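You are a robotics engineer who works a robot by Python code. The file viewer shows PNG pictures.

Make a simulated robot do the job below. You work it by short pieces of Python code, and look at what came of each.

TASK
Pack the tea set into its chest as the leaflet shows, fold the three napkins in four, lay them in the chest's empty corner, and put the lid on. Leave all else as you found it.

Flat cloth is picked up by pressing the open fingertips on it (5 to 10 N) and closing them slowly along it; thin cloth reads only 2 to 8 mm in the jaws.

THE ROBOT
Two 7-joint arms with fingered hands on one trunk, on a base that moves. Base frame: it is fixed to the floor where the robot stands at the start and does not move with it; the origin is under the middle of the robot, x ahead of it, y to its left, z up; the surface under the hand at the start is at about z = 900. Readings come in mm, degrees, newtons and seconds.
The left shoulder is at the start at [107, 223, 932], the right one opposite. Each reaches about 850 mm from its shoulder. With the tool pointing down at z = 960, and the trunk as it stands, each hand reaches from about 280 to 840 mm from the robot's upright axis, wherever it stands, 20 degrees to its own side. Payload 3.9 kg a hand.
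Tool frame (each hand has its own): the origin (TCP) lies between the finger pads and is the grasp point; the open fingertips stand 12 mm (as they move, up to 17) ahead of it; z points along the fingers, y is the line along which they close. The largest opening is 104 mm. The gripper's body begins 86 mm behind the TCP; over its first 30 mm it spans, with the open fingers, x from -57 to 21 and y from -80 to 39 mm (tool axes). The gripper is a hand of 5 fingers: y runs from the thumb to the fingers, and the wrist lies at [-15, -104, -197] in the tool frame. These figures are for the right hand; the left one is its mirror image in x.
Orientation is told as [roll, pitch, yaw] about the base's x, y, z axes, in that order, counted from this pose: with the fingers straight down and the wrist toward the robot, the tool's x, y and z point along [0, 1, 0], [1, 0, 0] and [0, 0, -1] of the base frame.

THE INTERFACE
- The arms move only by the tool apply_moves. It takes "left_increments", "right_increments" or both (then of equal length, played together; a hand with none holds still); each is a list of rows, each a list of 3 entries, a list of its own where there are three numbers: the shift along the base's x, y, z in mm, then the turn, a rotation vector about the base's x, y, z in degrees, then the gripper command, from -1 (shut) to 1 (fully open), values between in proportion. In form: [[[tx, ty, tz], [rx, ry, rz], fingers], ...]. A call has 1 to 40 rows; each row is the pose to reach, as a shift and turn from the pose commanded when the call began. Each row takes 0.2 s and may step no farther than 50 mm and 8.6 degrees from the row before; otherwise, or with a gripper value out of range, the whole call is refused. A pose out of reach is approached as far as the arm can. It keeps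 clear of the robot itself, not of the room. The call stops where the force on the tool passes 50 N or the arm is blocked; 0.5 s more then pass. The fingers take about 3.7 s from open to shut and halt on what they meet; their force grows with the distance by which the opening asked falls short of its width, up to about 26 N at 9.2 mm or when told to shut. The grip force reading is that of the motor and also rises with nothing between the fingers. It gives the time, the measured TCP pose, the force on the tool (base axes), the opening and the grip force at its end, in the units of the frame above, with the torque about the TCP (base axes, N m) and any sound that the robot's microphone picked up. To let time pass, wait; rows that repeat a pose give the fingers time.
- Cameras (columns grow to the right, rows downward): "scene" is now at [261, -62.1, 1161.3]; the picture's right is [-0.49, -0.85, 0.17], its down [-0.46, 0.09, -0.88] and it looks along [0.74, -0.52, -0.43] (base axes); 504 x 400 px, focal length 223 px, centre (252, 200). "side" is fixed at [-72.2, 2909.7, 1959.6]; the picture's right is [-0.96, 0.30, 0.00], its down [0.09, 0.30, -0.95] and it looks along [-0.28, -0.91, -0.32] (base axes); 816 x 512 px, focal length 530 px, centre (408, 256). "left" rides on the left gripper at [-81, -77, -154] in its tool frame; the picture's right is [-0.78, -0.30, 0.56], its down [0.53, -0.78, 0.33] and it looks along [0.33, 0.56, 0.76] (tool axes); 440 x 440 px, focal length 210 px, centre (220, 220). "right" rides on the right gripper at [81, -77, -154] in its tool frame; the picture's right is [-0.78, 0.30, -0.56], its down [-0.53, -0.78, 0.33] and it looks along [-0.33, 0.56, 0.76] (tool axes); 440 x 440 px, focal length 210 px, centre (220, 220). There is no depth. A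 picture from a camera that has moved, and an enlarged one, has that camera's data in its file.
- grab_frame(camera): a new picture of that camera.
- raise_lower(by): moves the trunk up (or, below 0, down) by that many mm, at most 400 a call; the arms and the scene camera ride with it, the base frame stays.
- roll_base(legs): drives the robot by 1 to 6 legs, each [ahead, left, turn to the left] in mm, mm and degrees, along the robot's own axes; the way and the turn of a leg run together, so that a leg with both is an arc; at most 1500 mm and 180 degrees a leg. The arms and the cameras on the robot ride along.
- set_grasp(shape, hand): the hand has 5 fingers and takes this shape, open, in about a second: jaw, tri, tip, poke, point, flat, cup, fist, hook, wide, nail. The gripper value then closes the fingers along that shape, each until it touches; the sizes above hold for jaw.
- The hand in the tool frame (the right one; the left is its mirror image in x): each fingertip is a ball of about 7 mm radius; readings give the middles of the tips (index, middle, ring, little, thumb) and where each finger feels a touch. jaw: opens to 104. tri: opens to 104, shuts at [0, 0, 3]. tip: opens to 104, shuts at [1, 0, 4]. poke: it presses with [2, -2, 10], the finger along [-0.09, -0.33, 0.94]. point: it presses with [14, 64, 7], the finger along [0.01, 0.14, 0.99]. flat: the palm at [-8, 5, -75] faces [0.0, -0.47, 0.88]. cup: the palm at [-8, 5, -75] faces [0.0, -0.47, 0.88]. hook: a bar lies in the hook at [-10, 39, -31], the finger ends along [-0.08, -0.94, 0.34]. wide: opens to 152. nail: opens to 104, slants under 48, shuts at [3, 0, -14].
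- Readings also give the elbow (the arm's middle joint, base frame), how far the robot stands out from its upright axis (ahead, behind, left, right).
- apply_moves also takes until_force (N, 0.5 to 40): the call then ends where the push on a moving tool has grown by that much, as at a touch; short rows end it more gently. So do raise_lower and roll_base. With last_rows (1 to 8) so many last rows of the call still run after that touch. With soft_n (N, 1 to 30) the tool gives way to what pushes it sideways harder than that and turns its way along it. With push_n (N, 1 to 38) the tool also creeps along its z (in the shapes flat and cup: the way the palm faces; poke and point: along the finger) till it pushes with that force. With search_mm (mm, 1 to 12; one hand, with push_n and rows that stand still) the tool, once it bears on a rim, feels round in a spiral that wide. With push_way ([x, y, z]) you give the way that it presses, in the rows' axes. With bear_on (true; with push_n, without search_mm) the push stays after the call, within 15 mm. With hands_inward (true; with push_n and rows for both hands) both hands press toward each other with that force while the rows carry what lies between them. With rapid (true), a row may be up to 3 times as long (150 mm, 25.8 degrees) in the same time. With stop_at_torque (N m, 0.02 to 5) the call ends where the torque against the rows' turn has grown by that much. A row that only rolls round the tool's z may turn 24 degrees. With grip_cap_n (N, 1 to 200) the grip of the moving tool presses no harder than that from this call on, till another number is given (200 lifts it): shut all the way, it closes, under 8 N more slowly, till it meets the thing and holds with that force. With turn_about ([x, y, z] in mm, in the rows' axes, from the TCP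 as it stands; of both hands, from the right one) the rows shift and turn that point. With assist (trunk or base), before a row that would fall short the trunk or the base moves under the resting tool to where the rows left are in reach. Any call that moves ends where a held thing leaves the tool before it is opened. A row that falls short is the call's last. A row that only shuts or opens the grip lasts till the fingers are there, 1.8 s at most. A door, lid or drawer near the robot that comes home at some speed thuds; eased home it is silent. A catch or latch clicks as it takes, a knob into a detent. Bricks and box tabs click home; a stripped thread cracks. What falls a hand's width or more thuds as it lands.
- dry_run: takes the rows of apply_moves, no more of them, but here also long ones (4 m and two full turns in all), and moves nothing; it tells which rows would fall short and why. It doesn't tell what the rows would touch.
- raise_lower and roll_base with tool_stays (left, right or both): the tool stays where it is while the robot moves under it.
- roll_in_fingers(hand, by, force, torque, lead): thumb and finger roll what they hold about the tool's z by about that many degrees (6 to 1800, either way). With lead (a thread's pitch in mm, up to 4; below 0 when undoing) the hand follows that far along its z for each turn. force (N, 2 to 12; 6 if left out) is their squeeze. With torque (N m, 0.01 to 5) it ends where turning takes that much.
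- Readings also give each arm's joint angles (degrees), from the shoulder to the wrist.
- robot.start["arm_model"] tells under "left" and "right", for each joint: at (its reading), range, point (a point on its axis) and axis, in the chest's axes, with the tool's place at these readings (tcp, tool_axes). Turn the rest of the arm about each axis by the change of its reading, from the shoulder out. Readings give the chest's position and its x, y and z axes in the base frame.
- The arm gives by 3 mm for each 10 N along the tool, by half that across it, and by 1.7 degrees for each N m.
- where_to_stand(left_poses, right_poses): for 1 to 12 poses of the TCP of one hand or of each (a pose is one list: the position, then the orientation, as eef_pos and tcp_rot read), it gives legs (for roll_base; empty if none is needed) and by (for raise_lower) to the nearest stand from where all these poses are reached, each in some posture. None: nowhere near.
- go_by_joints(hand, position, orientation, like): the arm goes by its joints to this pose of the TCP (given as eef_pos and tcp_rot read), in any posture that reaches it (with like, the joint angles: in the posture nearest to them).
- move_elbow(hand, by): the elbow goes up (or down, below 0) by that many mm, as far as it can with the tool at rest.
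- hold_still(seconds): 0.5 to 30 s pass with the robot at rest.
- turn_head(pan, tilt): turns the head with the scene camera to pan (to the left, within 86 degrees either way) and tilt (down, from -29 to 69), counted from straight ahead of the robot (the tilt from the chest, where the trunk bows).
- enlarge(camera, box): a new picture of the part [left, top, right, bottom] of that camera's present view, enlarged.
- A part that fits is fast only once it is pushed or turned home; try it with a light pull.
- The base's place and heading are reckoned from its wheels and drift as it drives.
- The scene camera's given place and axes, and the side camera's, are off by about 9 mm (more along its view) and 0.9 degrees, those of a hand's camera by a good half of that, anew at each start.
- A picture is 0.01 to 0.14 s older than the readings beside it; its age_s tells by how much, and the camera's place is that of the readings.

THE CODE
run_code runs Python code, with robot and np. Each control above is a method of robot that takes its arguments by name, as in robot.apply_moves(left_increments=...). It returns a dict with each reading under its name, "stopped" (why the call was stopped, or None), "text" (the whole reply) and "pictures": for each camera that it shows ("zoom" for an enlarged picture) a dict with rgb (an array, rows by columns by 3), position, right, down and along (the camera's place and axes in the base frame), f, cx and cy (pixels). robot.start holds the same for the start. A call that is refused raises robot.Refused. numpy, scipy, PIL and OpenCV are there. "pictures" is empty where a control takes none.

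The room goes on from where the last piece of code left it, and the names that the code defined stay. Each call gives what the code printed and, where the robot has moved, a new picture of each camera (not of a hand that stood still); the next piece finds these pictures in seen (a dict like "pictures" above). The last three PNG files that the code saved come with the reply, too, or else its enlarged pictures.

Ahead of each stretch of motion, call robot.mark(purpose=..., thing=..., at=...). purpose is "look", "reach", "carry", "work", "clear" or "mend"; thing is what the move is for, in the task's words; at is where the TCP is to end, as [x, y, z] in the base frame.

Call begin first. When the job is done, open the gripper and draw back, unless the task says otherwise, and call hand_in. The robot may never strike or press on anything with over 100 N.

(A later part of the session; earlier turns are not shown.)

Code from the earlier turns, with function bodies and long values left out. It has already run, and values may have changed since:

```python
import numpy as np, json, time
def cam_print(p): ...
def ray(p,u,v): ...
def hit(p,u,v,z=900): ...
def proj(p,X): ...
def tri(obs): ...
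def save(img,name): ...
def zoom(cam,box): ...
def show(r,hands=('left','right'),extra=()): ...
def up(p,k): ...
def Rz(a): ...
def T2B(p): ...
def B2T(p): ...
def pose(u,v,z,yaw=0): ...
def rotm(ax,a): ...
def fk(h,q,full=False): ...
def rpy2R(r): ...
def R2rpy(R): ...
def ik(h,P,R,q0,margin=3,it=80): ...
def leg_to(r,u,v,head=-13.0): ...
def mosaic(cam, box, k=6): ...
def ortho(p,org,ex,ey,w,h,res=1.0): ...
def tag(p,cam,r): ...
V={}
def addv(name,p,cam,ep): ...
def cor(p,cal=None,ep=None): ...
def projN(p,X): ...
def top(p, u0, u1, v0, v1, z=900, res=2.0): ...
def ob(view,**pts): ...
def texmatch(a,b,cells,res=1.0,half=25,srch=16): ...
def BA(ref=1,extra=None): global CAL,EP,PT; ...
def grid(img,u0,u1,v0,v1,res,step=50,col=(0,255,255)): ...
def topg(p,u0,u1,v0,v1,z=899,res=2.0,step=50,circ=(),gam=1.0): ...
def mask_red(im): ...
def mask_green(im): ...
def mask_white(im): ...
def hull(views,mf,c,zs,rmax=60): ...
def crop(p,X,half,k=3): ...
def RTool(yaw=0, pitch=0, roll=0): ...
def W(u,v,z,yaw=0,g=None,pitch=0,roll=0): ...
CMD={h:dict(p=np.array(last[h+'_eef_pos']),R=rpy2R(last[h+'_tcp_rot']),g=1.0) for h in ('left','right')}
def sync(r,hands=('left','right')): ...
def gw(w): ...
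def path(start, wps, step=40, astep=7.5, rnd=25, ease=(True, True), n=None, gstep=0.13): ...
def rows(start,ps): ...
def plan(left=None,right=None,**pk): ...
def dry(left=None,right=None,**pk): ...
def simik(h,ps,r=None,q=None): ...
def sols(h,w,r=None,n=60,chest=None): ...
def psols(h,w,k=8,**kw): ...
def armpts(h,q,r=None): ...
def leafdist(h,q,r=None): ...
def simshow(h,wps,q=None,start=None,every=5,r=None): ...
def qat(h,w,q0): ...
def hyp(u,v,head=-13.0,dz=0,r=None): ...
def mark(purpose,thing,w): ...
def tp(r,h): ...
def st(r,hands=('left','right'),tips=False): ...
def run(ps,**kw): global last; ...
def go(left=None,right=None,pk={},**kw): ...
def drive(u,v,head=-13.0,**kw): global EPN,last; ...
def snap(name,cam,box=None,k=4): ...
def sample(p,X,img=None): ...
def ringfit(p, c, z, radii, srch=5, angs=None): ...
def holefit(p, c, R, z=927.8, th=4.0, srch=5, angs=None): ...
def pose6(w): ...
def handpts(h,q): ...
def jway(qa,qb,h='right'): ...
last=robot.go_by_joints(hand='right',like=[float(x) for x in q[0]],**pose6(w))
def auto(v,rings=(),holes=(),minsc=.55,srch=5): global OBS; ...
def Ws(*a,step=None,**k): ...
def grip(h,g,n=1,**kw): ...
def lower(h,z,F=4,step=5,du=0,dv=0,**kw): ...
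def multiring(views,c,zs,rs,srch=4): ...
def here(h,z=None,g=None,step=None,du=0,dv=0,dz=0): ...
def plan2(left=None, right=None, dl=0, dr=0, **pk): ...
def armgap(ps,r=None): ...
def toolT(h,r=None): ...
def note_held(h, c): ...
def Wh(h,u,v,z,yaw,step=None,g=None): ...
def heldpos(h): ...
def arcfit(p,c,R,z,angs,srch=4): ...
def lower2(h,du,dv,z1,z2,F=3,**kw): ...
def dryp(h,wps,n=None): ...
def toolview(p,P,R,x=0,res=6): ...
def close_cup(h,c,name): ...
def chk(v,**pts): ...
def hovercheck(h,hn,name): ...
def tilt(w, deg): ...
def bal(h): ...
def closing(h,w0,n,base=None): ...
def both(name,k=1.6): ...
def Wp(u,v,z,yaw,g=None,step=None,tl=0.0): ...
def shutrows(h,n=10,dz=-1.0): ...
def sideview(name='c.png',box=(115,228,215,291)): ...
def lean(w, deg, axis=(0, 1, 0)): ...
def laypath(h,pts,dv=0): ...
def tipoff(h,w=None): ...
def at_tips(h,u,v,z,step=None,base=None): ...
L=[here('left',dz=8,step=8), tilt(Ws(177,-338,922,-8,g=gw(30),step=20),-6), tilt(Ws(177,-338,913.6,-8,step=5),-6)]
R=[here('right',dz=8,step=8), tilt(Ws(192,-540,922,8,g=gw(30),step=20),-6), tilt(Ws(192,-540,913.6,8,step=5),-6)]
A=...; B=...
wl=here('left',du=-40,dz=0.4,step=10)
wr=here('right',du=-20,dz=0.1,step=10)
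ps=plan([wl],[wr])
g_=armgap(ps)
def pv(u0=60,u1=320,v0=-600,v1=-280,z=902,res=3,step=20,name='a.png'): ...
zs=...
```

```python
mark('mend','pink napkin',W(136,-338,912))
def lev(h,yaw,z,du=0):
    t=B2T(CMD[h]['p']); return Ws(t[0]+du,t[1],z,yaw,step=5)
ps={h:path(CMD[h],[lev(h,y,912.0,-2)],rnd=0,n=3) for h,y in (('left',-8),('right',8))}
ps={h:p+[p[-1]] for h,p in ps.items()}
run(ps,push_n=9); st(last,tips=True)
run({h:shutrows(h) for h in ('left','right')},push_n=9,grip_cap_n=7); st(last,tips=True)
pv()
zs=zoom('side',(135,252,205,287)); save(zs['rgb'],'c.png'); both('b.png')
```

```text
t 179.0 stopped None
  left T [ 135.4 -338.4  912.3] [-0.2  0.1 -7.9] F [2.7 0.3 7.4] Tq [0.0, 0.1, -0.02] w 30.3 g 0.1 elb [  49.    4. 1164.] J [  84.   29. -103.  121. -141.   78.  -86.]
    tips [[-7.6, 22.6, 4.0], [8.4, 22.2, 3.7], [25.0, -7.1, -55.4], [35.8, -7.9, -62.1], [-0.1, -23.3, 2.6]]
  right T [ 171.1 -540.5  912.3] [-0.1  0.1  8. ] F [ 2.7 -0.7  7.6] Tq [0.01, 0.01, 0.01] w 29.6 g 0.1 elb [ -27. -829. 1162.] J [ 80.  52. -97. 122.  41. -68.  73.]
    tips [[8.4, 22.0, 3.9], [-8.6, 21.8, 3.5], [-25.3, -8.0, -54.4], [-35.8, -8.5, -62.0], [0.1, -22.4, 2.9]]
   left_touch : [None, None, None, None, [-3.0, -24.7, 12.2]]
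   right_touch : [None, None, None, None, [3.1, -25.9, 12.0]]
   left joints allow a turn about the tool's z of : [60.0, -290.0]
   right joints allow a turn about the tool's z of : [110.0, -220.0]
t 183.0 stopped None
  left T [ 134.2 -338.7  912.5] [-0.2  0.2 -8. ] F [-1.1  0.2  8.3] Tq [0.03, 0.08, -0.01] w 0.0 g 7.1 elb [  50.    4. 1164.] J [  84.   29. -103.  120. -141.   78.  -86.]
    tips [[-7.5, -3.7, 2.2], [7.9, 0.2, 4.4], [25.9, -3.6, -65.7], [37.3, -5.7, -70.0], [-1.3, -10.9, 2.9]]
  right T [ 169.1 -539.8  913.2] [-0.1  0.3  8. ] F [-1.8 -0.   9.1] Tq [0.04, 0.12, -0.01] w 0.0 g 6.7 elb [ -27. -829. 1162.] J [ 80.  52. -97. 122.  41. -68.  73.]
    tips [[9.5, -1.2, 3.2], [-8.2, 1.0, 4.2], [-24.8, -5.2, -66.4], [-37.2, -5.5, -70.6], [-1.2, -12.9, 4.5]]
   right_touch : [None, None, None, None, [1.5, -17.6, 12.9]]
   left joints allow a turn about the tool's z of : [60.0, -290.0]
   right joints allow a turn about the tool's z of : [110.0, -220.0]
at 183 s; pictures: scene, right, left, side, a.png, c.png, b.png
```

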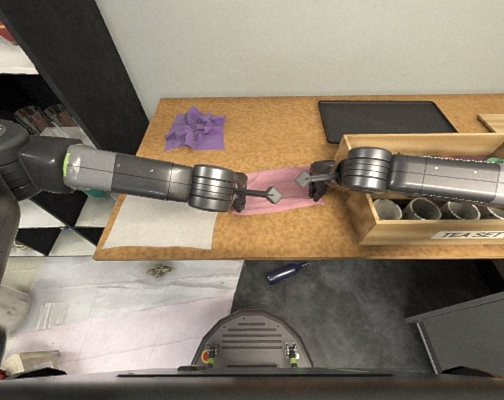

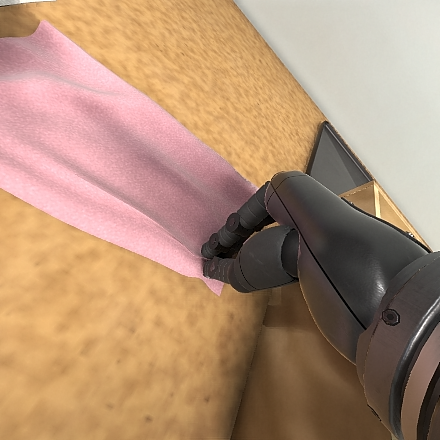

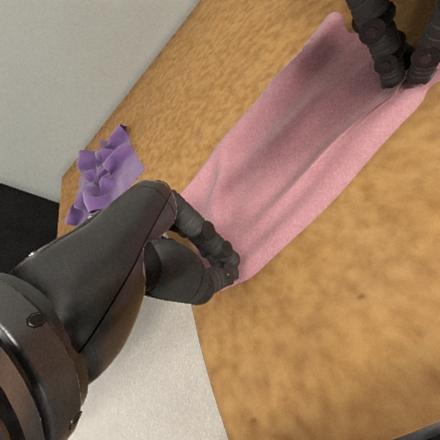

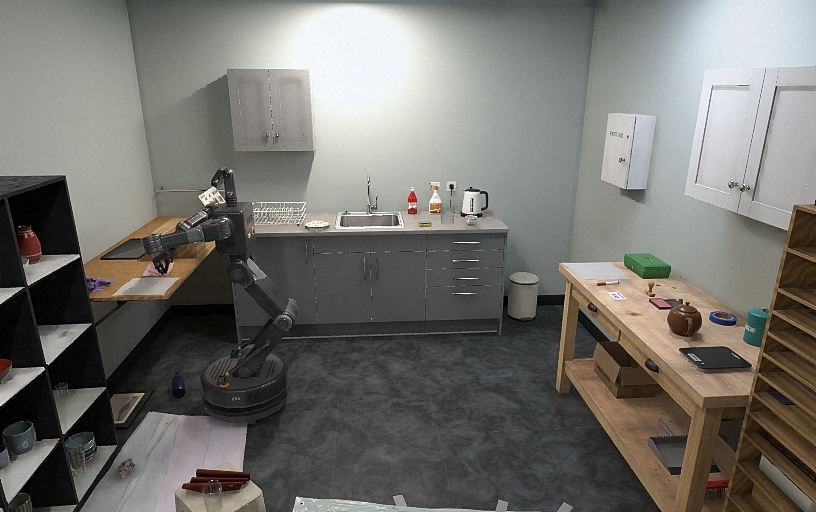

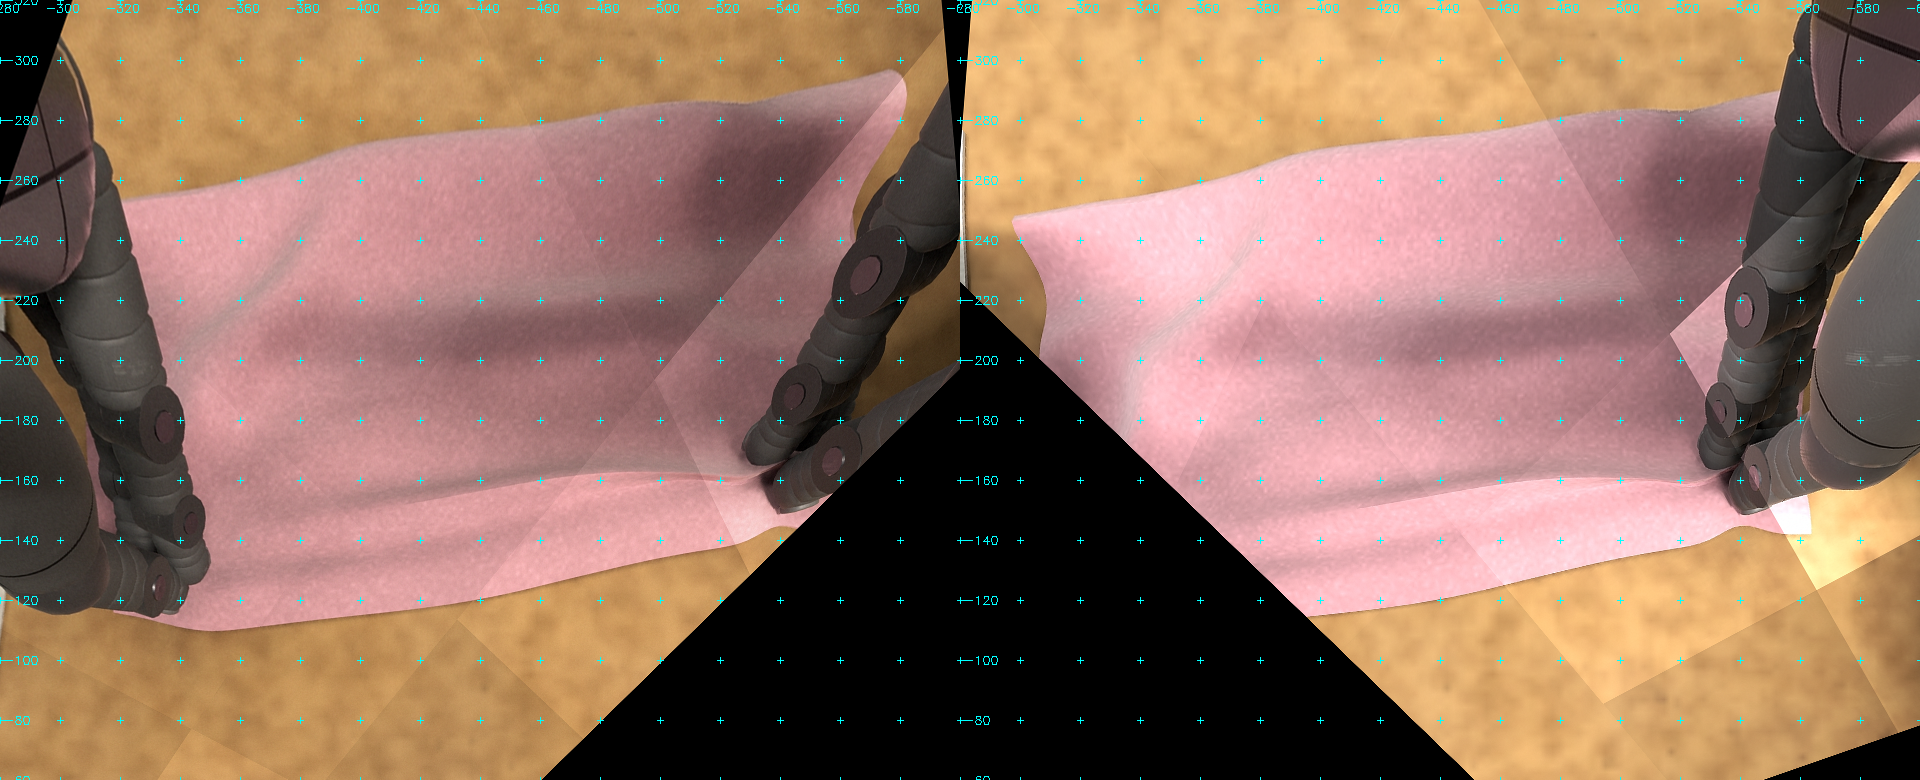

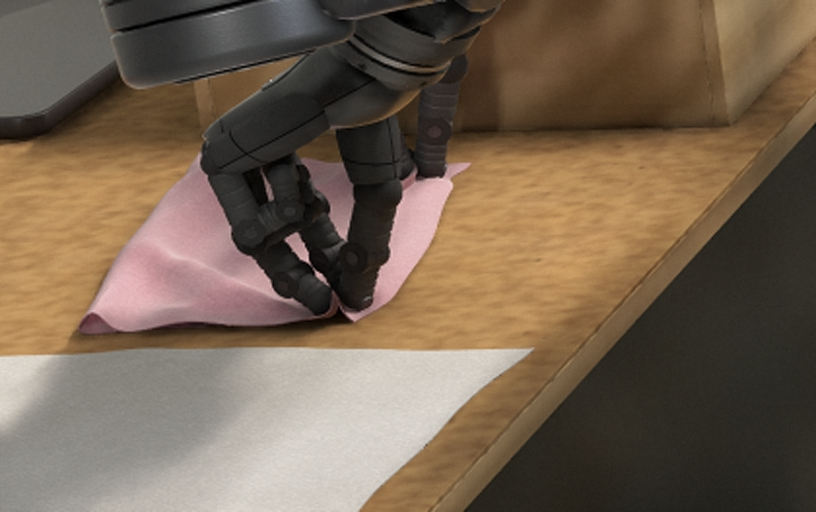

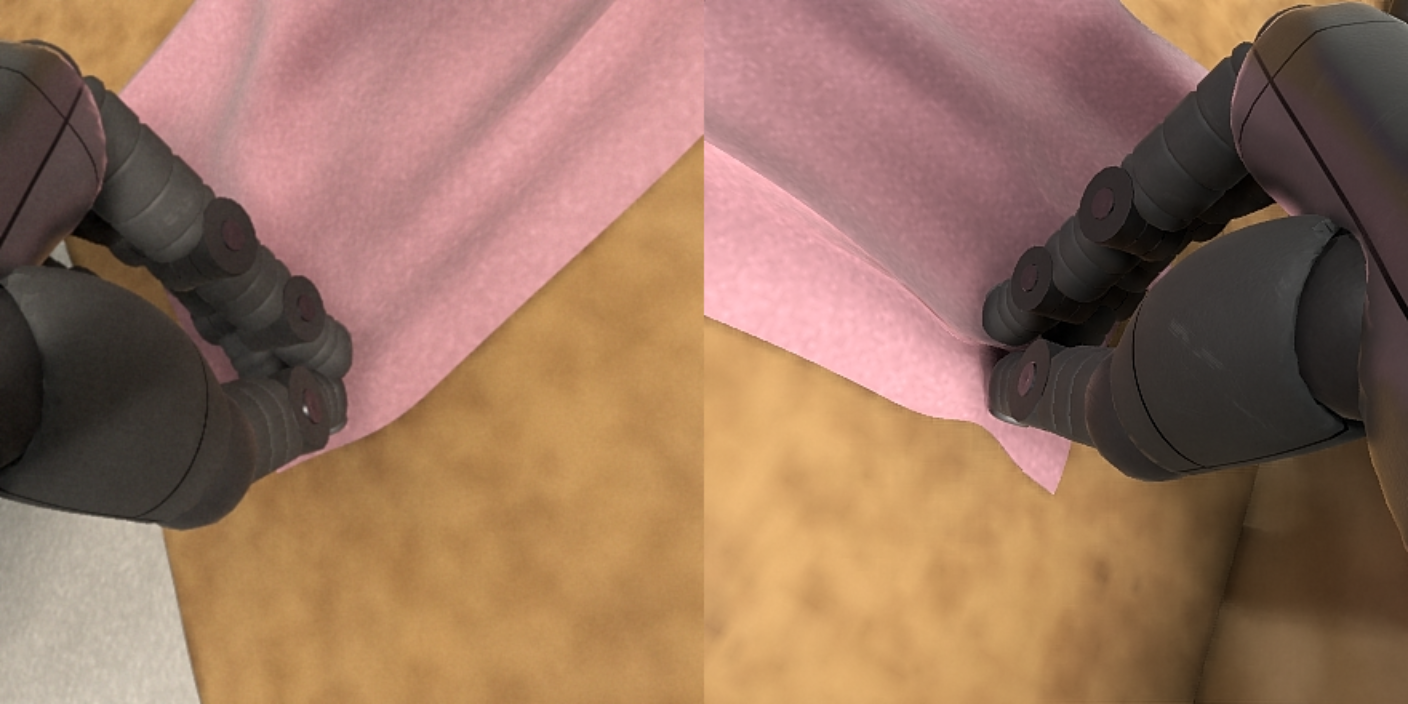

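```python
mark('mend','pink napkin',W(150,-338,955))
L=[here('left',dz=12,step=8),here('left',du=16,dz=45,step=18)]; R=[here('right',dz=12,step=8),here('right',du=16,dz=45,step=18)]
run(plan(L,R),grip_cap_n=14); st(last,tips=True)
pv()
zs=zoom('side',(135,245,205,289)); save(zs['rgb'],'c.png'); both('b.png')
```

```text
!! ended off the aim None {'left': array([-0.7,  1.2, -5.2]), 'right': array([ 0.4, -0. , -4.6])}
t 185.0 stopped None
  left T [ 149.6 -337.5  952.3] [-0.1  0.3 -8. ] F [-0.1  0.2  0. ] Tq [-0.04, 0.01, -0.01] w 0.0 g 14.3 elb [  50.    9. 1188.] J [  88.   30.  -99.  120. -134.   79.  -90.]
    tips [[-8.8, -2.0, 1.8], [7.3, 1.4, 4.3], [25.9, -3.6, -65.7], [37.3, -5.7, -70.0], [-2.3, -9.1, 3.0]]
  right T [ 185.5 -539.8  953.6] [-0.2  0.3  8. ] F [-0.1  0.2 -0.4] Tq [-0.01, -0.05, 0.0] w 0.0 g 13.7 elb [ -22. -827. 1179.] J [ 84.  52. -94. 121.  48. -70.  69.]
    tips [[9.4, 0.9, 4.1], [-10.5, -0.4, 3.8], [-24.7, -5.2, -65.0], [-36.6, -4.9, -70.2], [0.0, -10.0, 4.0]]
   left joints allow a turn about the tool's z of : [60.0, -290.0]
   right joints allow a turn about the tool's z of : [110.0, -220.0]
at 185 s; pictures: scene, right, left, side, a.png, c.png, b.png
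```

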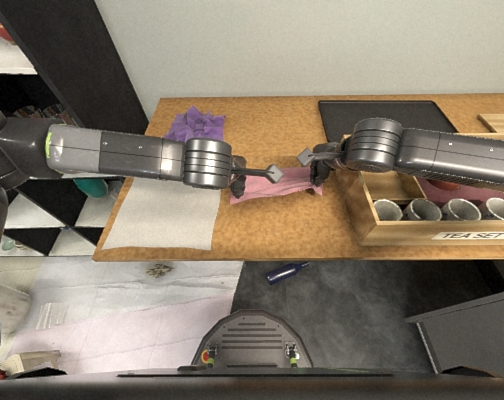

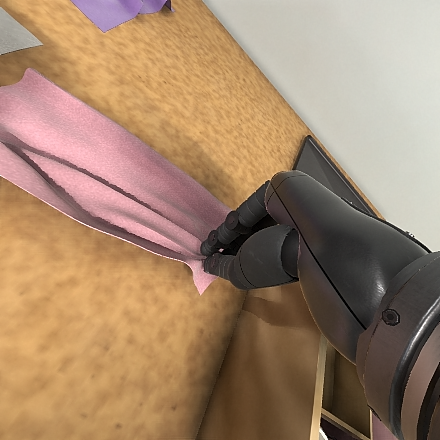

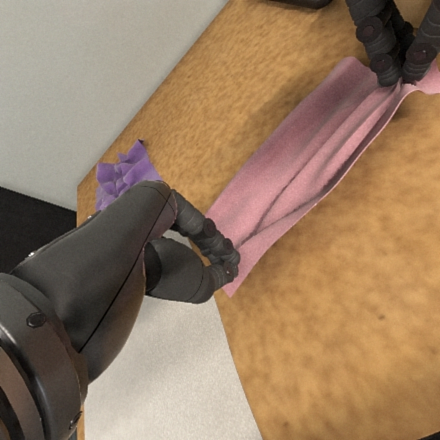

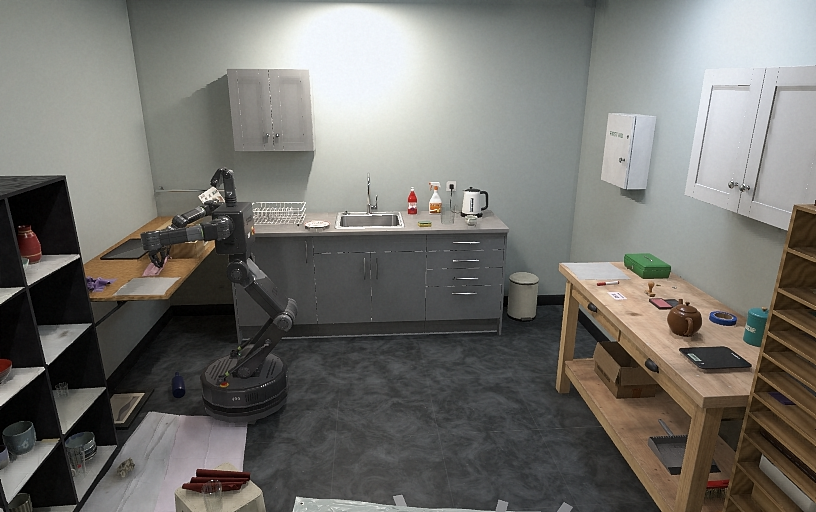

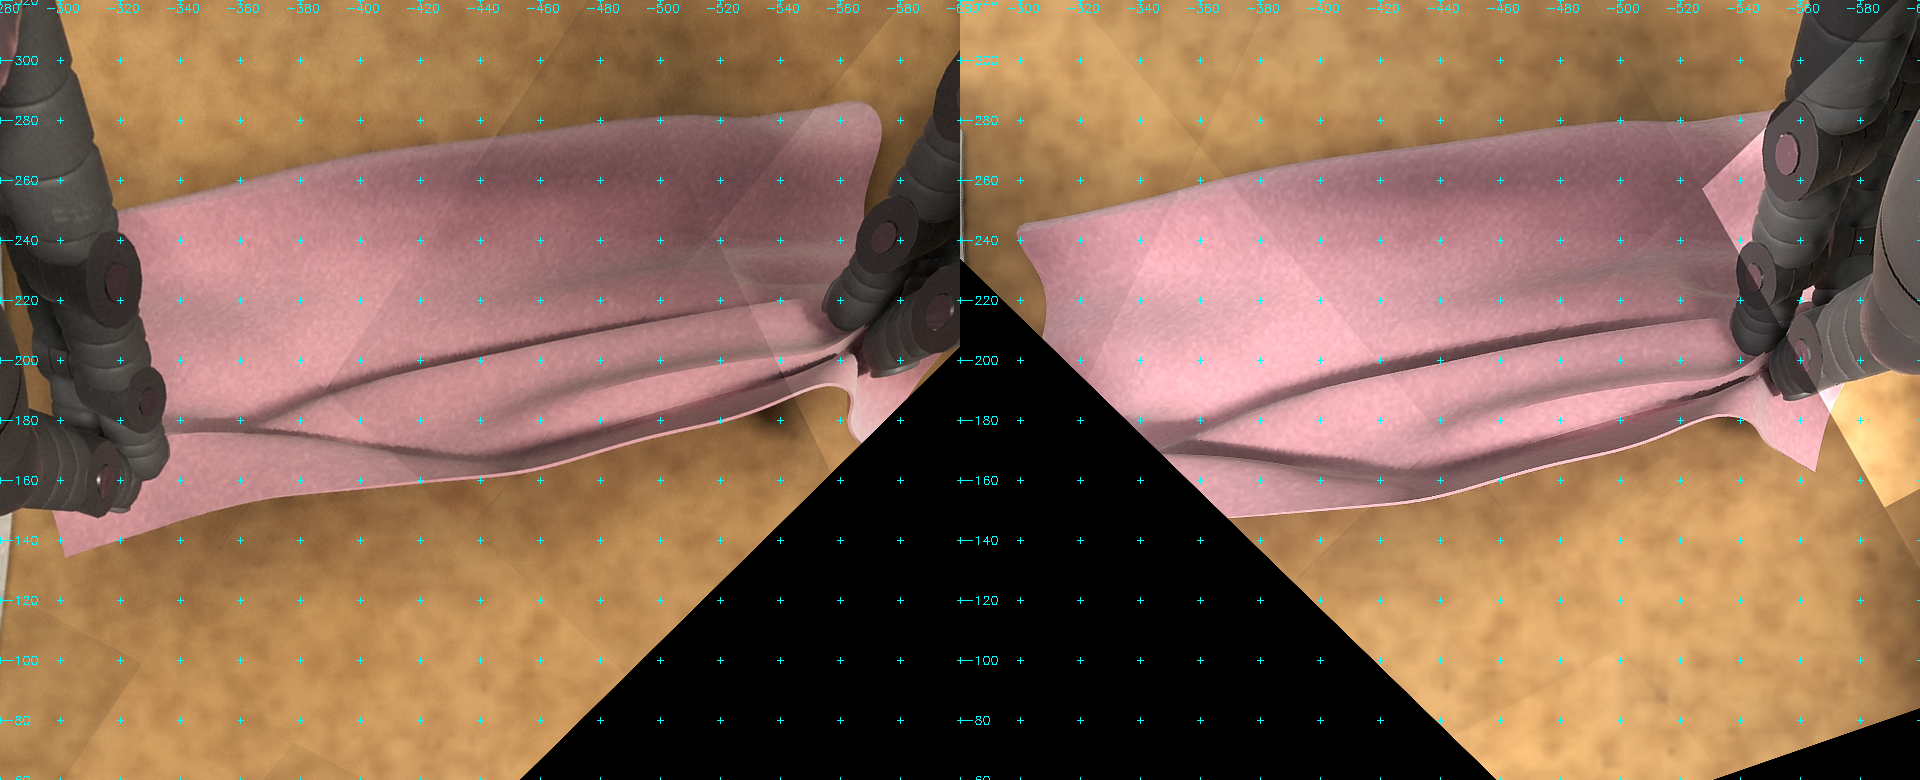

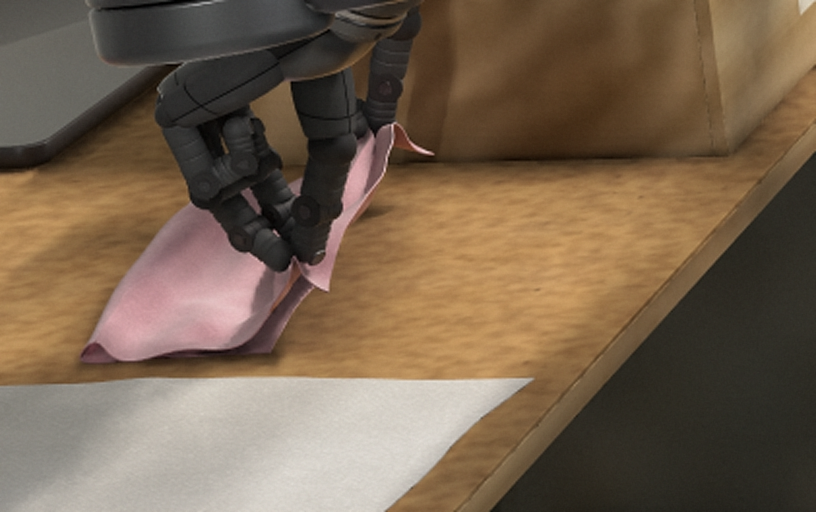

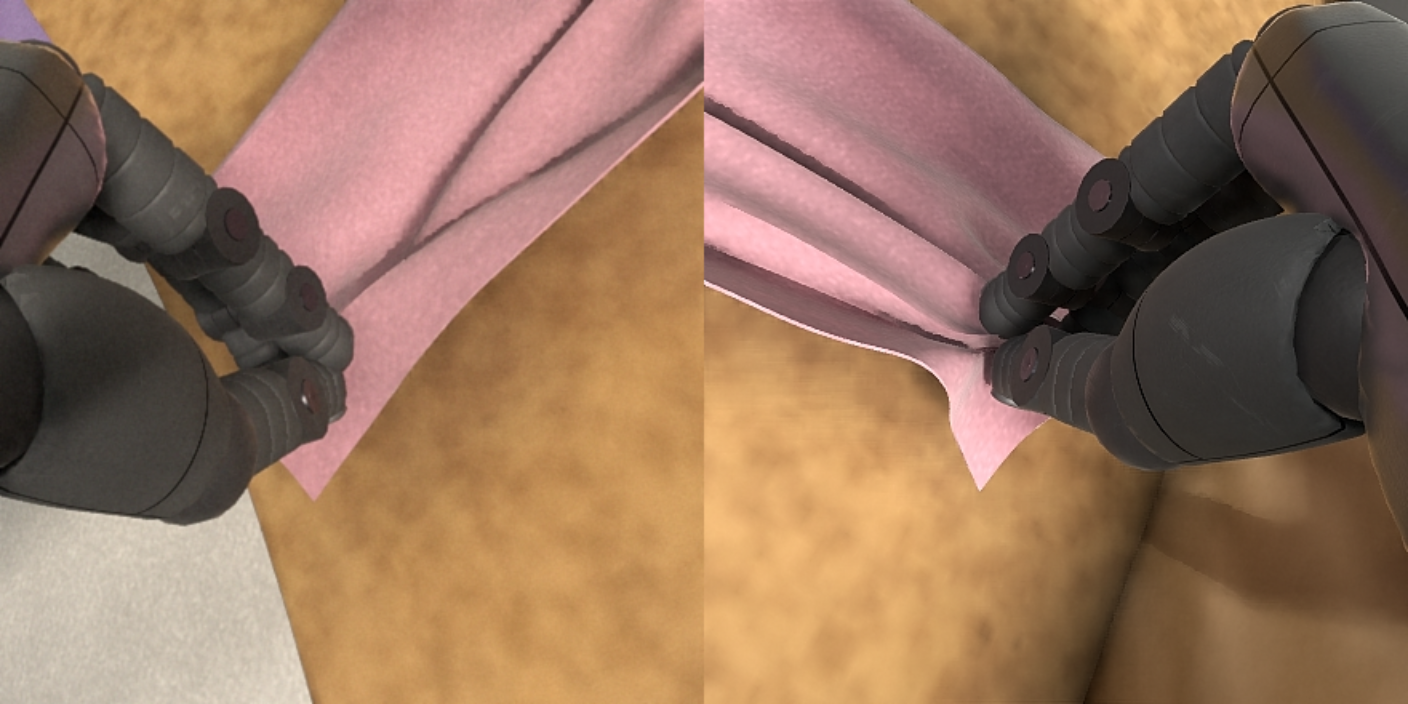

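```python
mark('mend','pink napkin',W(302,-335,966))
L=[Ws(188,-336,1000,-8,step=28),Ws(245,-335,1026,-8,step=28),Ws(298,-336,995,-8,step=24),Ws(303,-337,966,-8,step=14)]
R=[Ws(226,-541,1000,8,step=28),Ws(285,-541,1026,8,step=28),Ws(342,-540,995,8,step=24),Ws(347,-540,966,8,step=14)]
ps=plan(L,R); print(len(ps['left'])); g_=armgap(ps)
if g_>5:
    run(ps); st(last)
    snap('ps','scene',[200,130,370,240],5)
    save(topg(V['ps'],120,380,-600,-280,901,3,20),'a.png')
    zs=zoom('side',(120,240,195,287)); save(zs['rgb'],'c.png')
```

```text
11
arm gap 29 {'left': 'err 0.3 leaf 854', 'right': 'err 0.3 leaf 463'}
t 187.9 stopped None
  left T [ 302.5 -336.4  965.9] [ 0.1 -0.3 -7.9] F [-0.1  0.2  0.2] Tq [-0.04, 0.0, -0.01] w 0.0 g 13.7 elb [  65.  -27. 1191.] J [  89.   23.  -96.   87. -125.   64. -114.]
  right T [ 346.8 -539.8  965.4] [-0.1 -0.3  8. ] F [-0.3  0.  -0.1] Tq [0.0, -0.06, -0.01] w 0.0 g 13.8 elb [  37. -757. 1184.] J [ 87.  36. -92.  82.  60. -59.  47.]
   left joints allow a turn about the tool's z of : [40.0, -100.0]
   right joints allow a turn about the tool's z of : [110.0, -90.0]
at 188 s; pictures: scene, right, left, side, a.png, c.png
```

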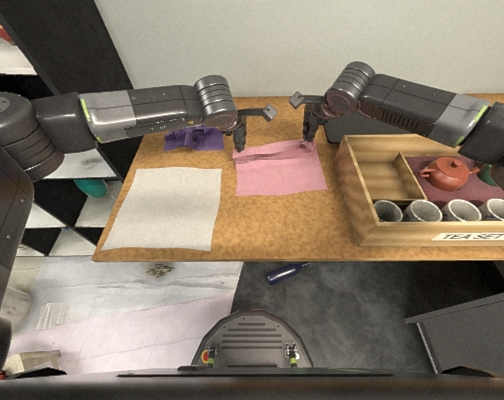

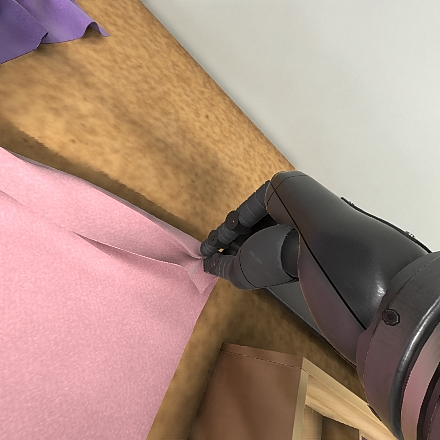

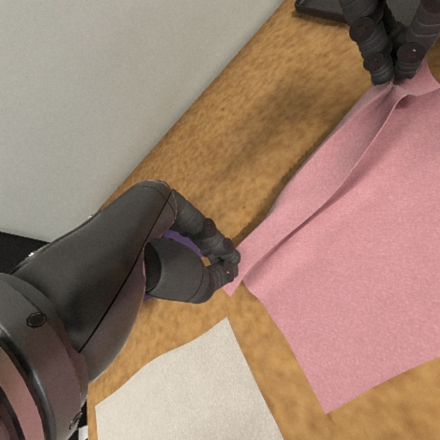

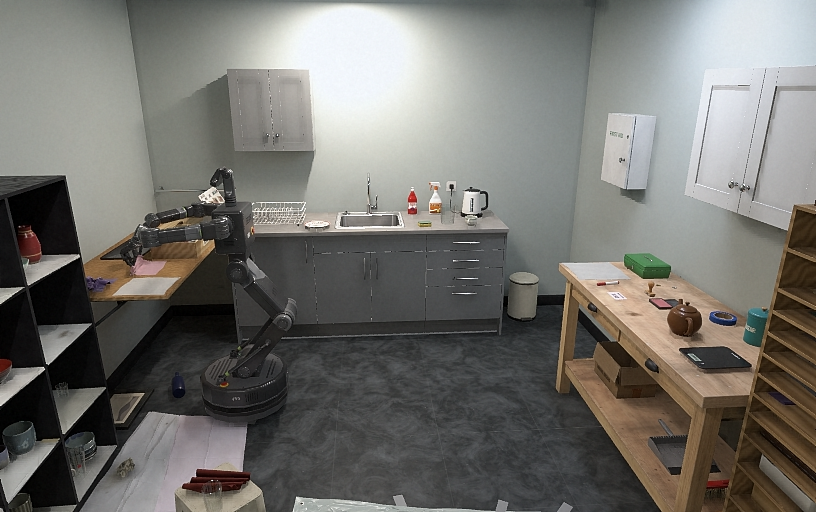

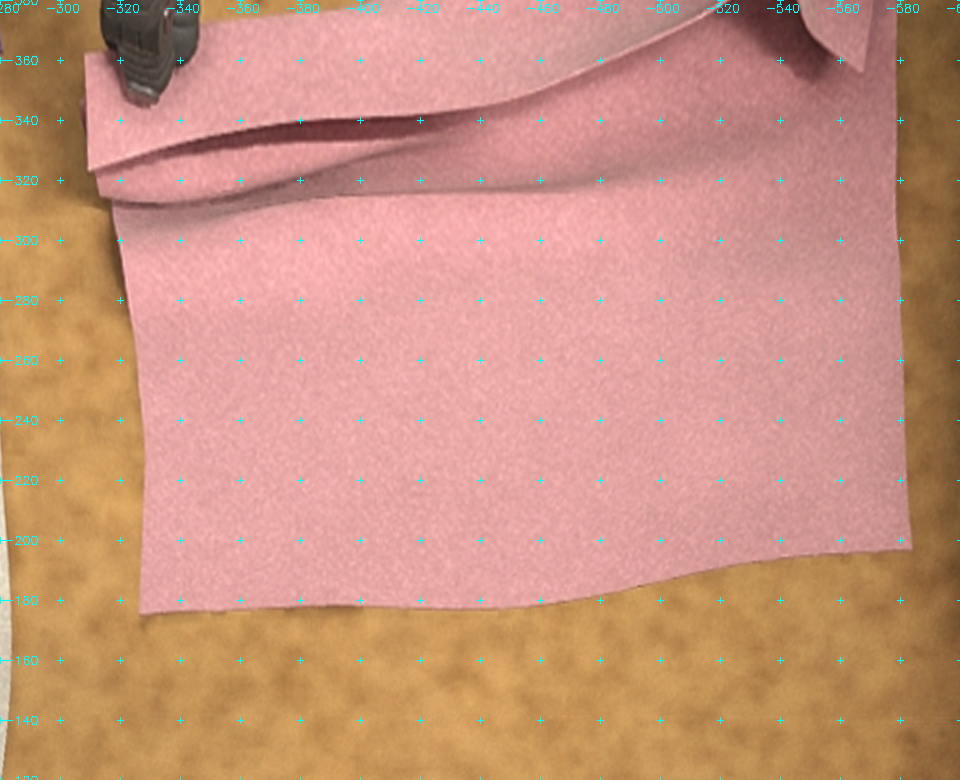

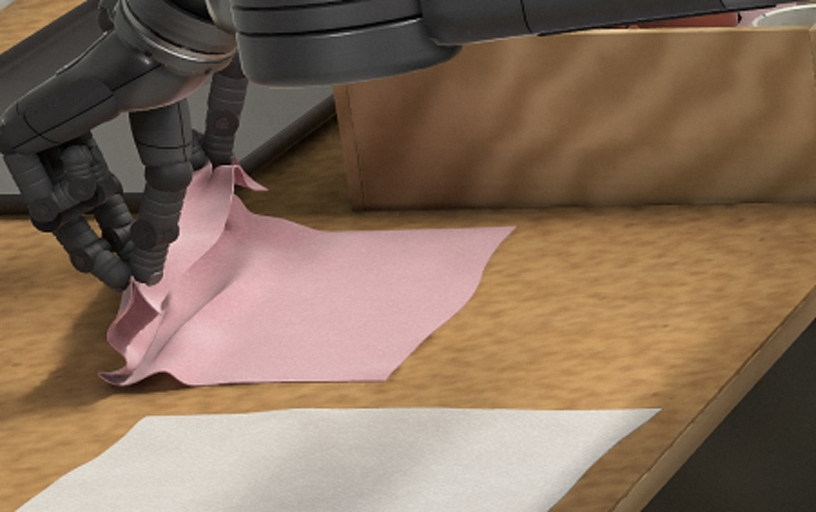

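```python
mark('mend','pink napkin',W(232,-349,920))
L=[lean(Ws(272,-342,974,-8,step=22),8),lean(Ws(240,-348,958,-8,step=18),14),lean(Ws(230,-349,938,-8,step=12),8),Ws(232,-349,921,-8,step=8)]
R=[lean(Ws(300,-548,974,8,step=22),8),lean(Ws(260,-554,958,8,step=18),14),lean(Ws(248,-556,938,8,step=12),8),Ws(250,-556,921,8,step=8)]
ps=plan(L,R); print(len(ps['left'])); g_=armgap(ps)
if g_>5:
    run(ps); st(last)
    pv(120,360,-610,-290)
    zs=zoom('side',(120,245,190,289)); save(zs['rgb'],'c.png'); both('b.png')
```

```text
10
arm gap 26 {'left': 'err 0.4 leaf 841', 'right': 'err 0.4 leaf 465'}
t 191.2 stopped None
  left T [ 231.6 -348.8  920.9] [ 0.   0.1 -8. ] F [-0.1  0.2  0.2] Tq [-0.04, 0.01, -0.02] w 0.0 g 13.7 elb [  60.  -17. 1171.] J [  85.   25. -100.  101. -134.   68. -100.]
  right T [ 250.  -556.6  920.8] [ 0.2 -0.1  7.9] F [-0.3  0.2  0. ] Tq [0.0, -0.02, -0.01] w 0.0 g 14.2 elb [  -9. -814. 1166.] J [ 82.  48. -94. 106.  49. -60.  62.]
   left joints allow a turn about the tool's z of : [50.0, -160.0]
   right joints allow a turn about the tool's z of : [130.0, -190.0]
at 191 s; pictures: scene, right, left, side, a.png, c.png, b.png
```

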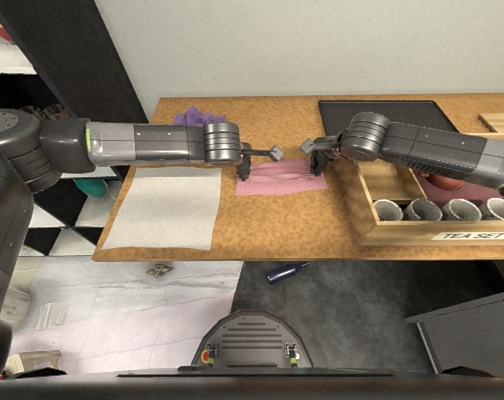

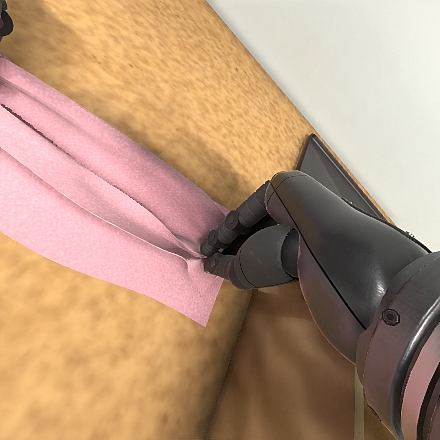

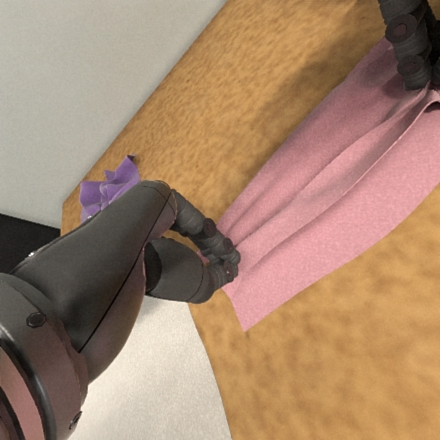

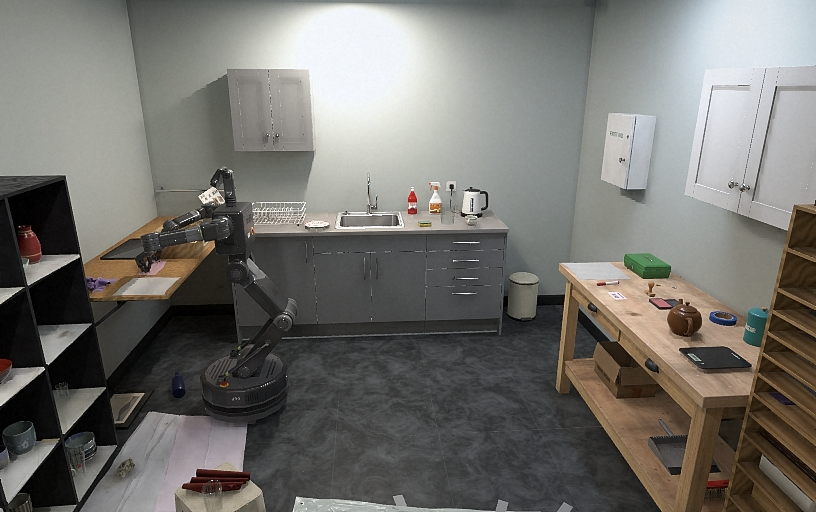

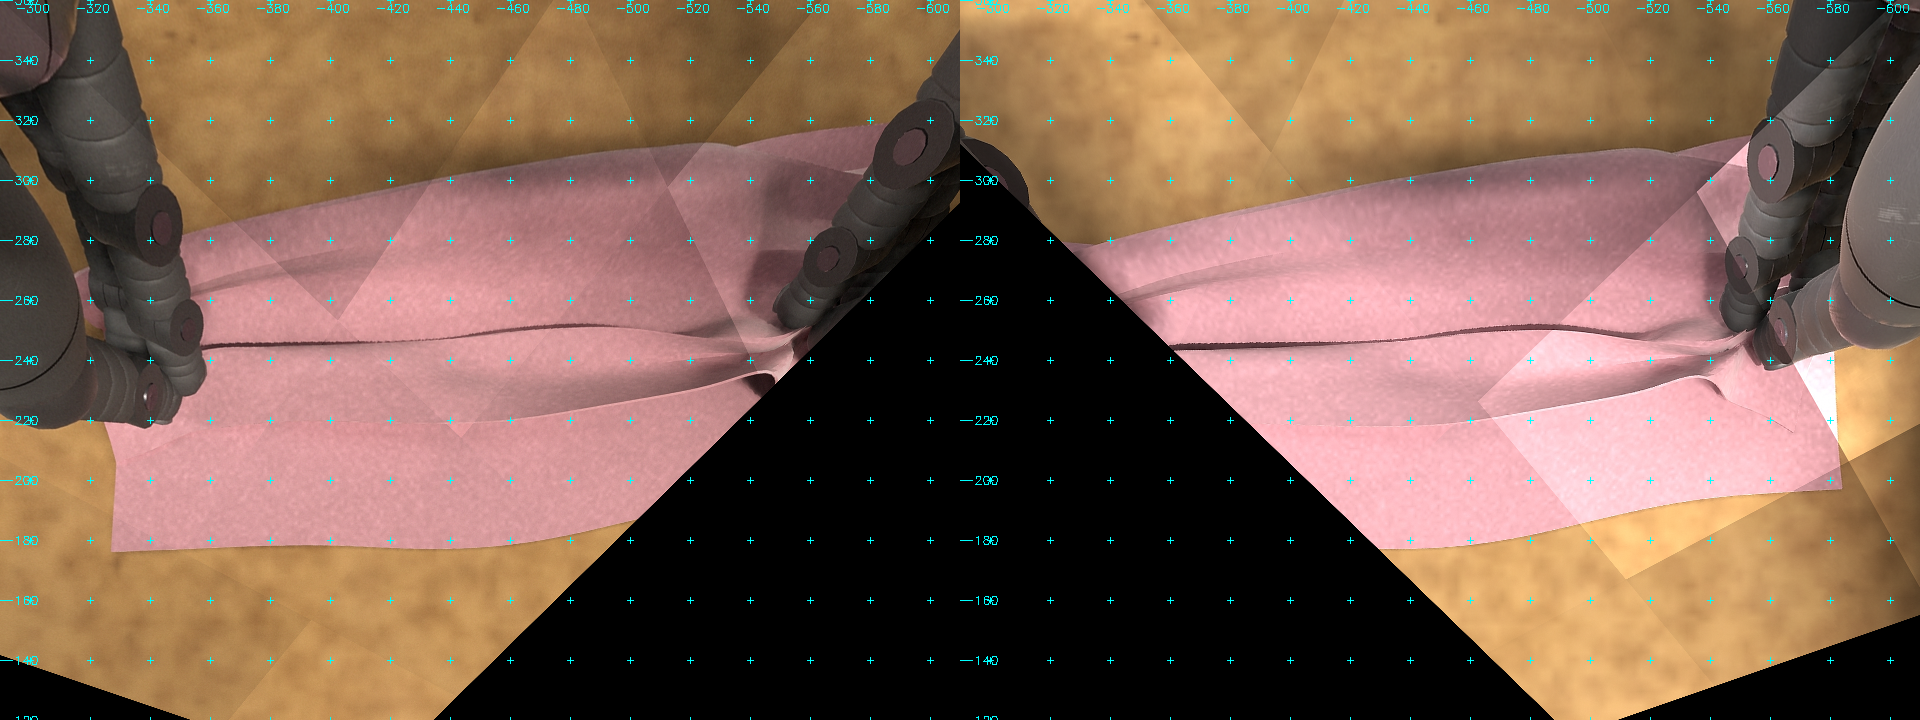

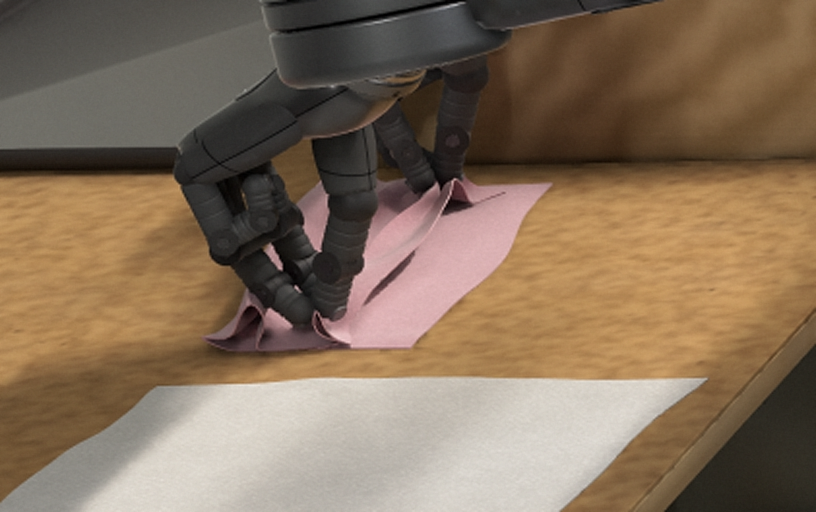

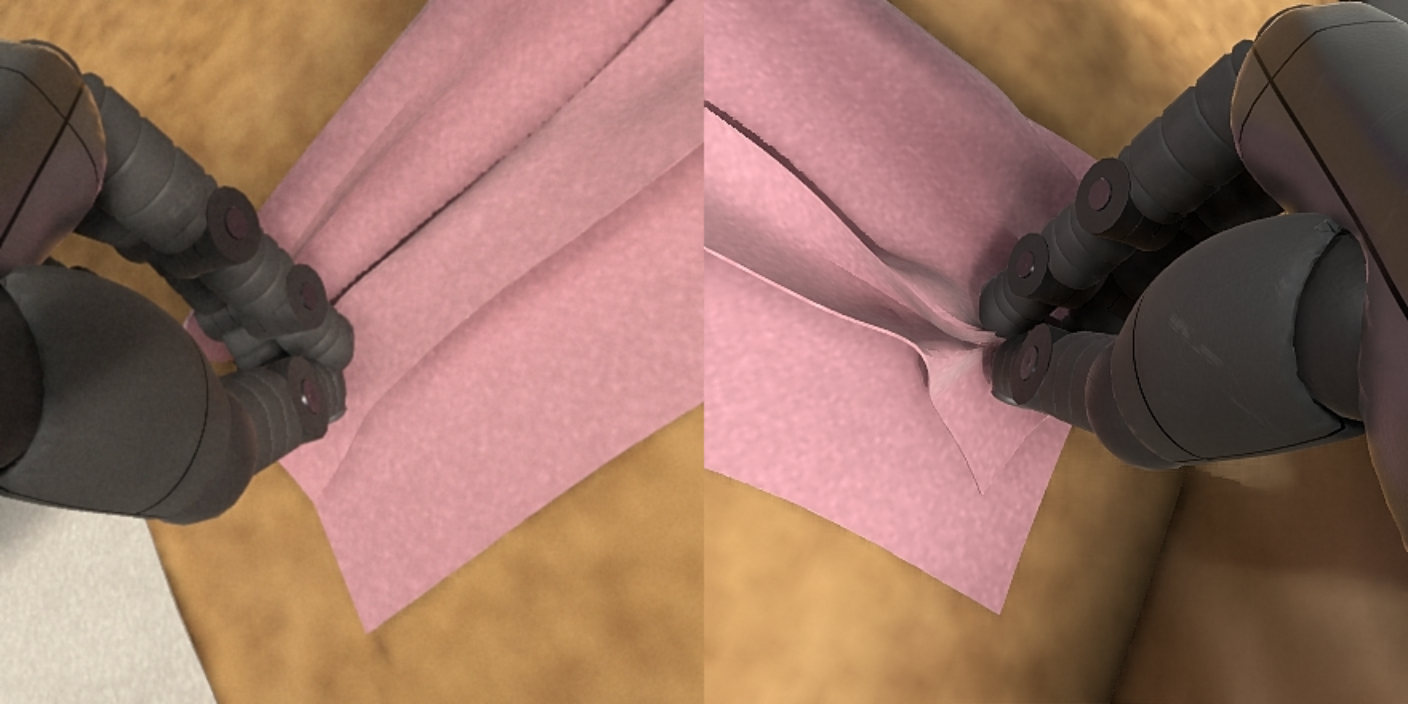

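```python
mark('mend','pink napkin',W(210,-349,912))
ps=plan([here('left',912.6,step=4)],[here('right',912.6,step=4)],rnd=0)
n=7
for h,du,dv in (('left',-21,0),('right',-17,-1)):
    b=ps[h][-1]; t=B2T(b['p'])
    for i in range(n):
        f=(i+1)/n; ps[h].append(dict(p=T2B([t[0]+du*f,t[1]+dv*f,t[2]]),R=b['R'],g=gw(4+26*f)))
run(ps); st(last,tips=True)
pv(120,360,-610,-290)
zs=zoom('side',(120,245,190,289)); save(zs['rgb'],'c.png'); both('b.png')
```

```text
t 193.7 stopped None
  left T [ 211.3 -347.9  912.9] [ 0.  -0.2 -8.1] F [0.1 0.1 0.4] Tq [-0.05, -0.02, -0.01] w 27.0 g 0.1 elb [  57.  -12. 1165.] J [  84.   26. -101.  105. -137.   70.  -96.]
    tips [[-8.1, 22.0, 3.0], [9.0, 17.3, 2.2], [24.6, -7.0, -57.6], [35.5, -8.1, -64.7], [-0.6, -6.5, -1.0]]
  right T [ 233.2 -558.1  912.7] [ 0.2 -0.1  7.9] F [0.1 0.  0.6] Tq [-0.01, -0.01, 0.0] w 28.9 g 7.3 elb [ -17. -820. 1161.] J [ 80.  50. -94. 109.  46. -61.  64.]
    tips [[8.8, 18.4, 3.3], [-9.3, 18.3, 3.4], [-25.3, -7.2, -56.7], [-36.1, -8.5, -62.9], [0.3, -21.0, 1.3]]
   left joints allow a turn about the tool's z of : [50.0, -290.0]
   right joints allow a turn about the tool's z of : [130.0, -200.0]
at 194 s; pictures: scene, right, left, side, a.png, c.png, b.png
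```

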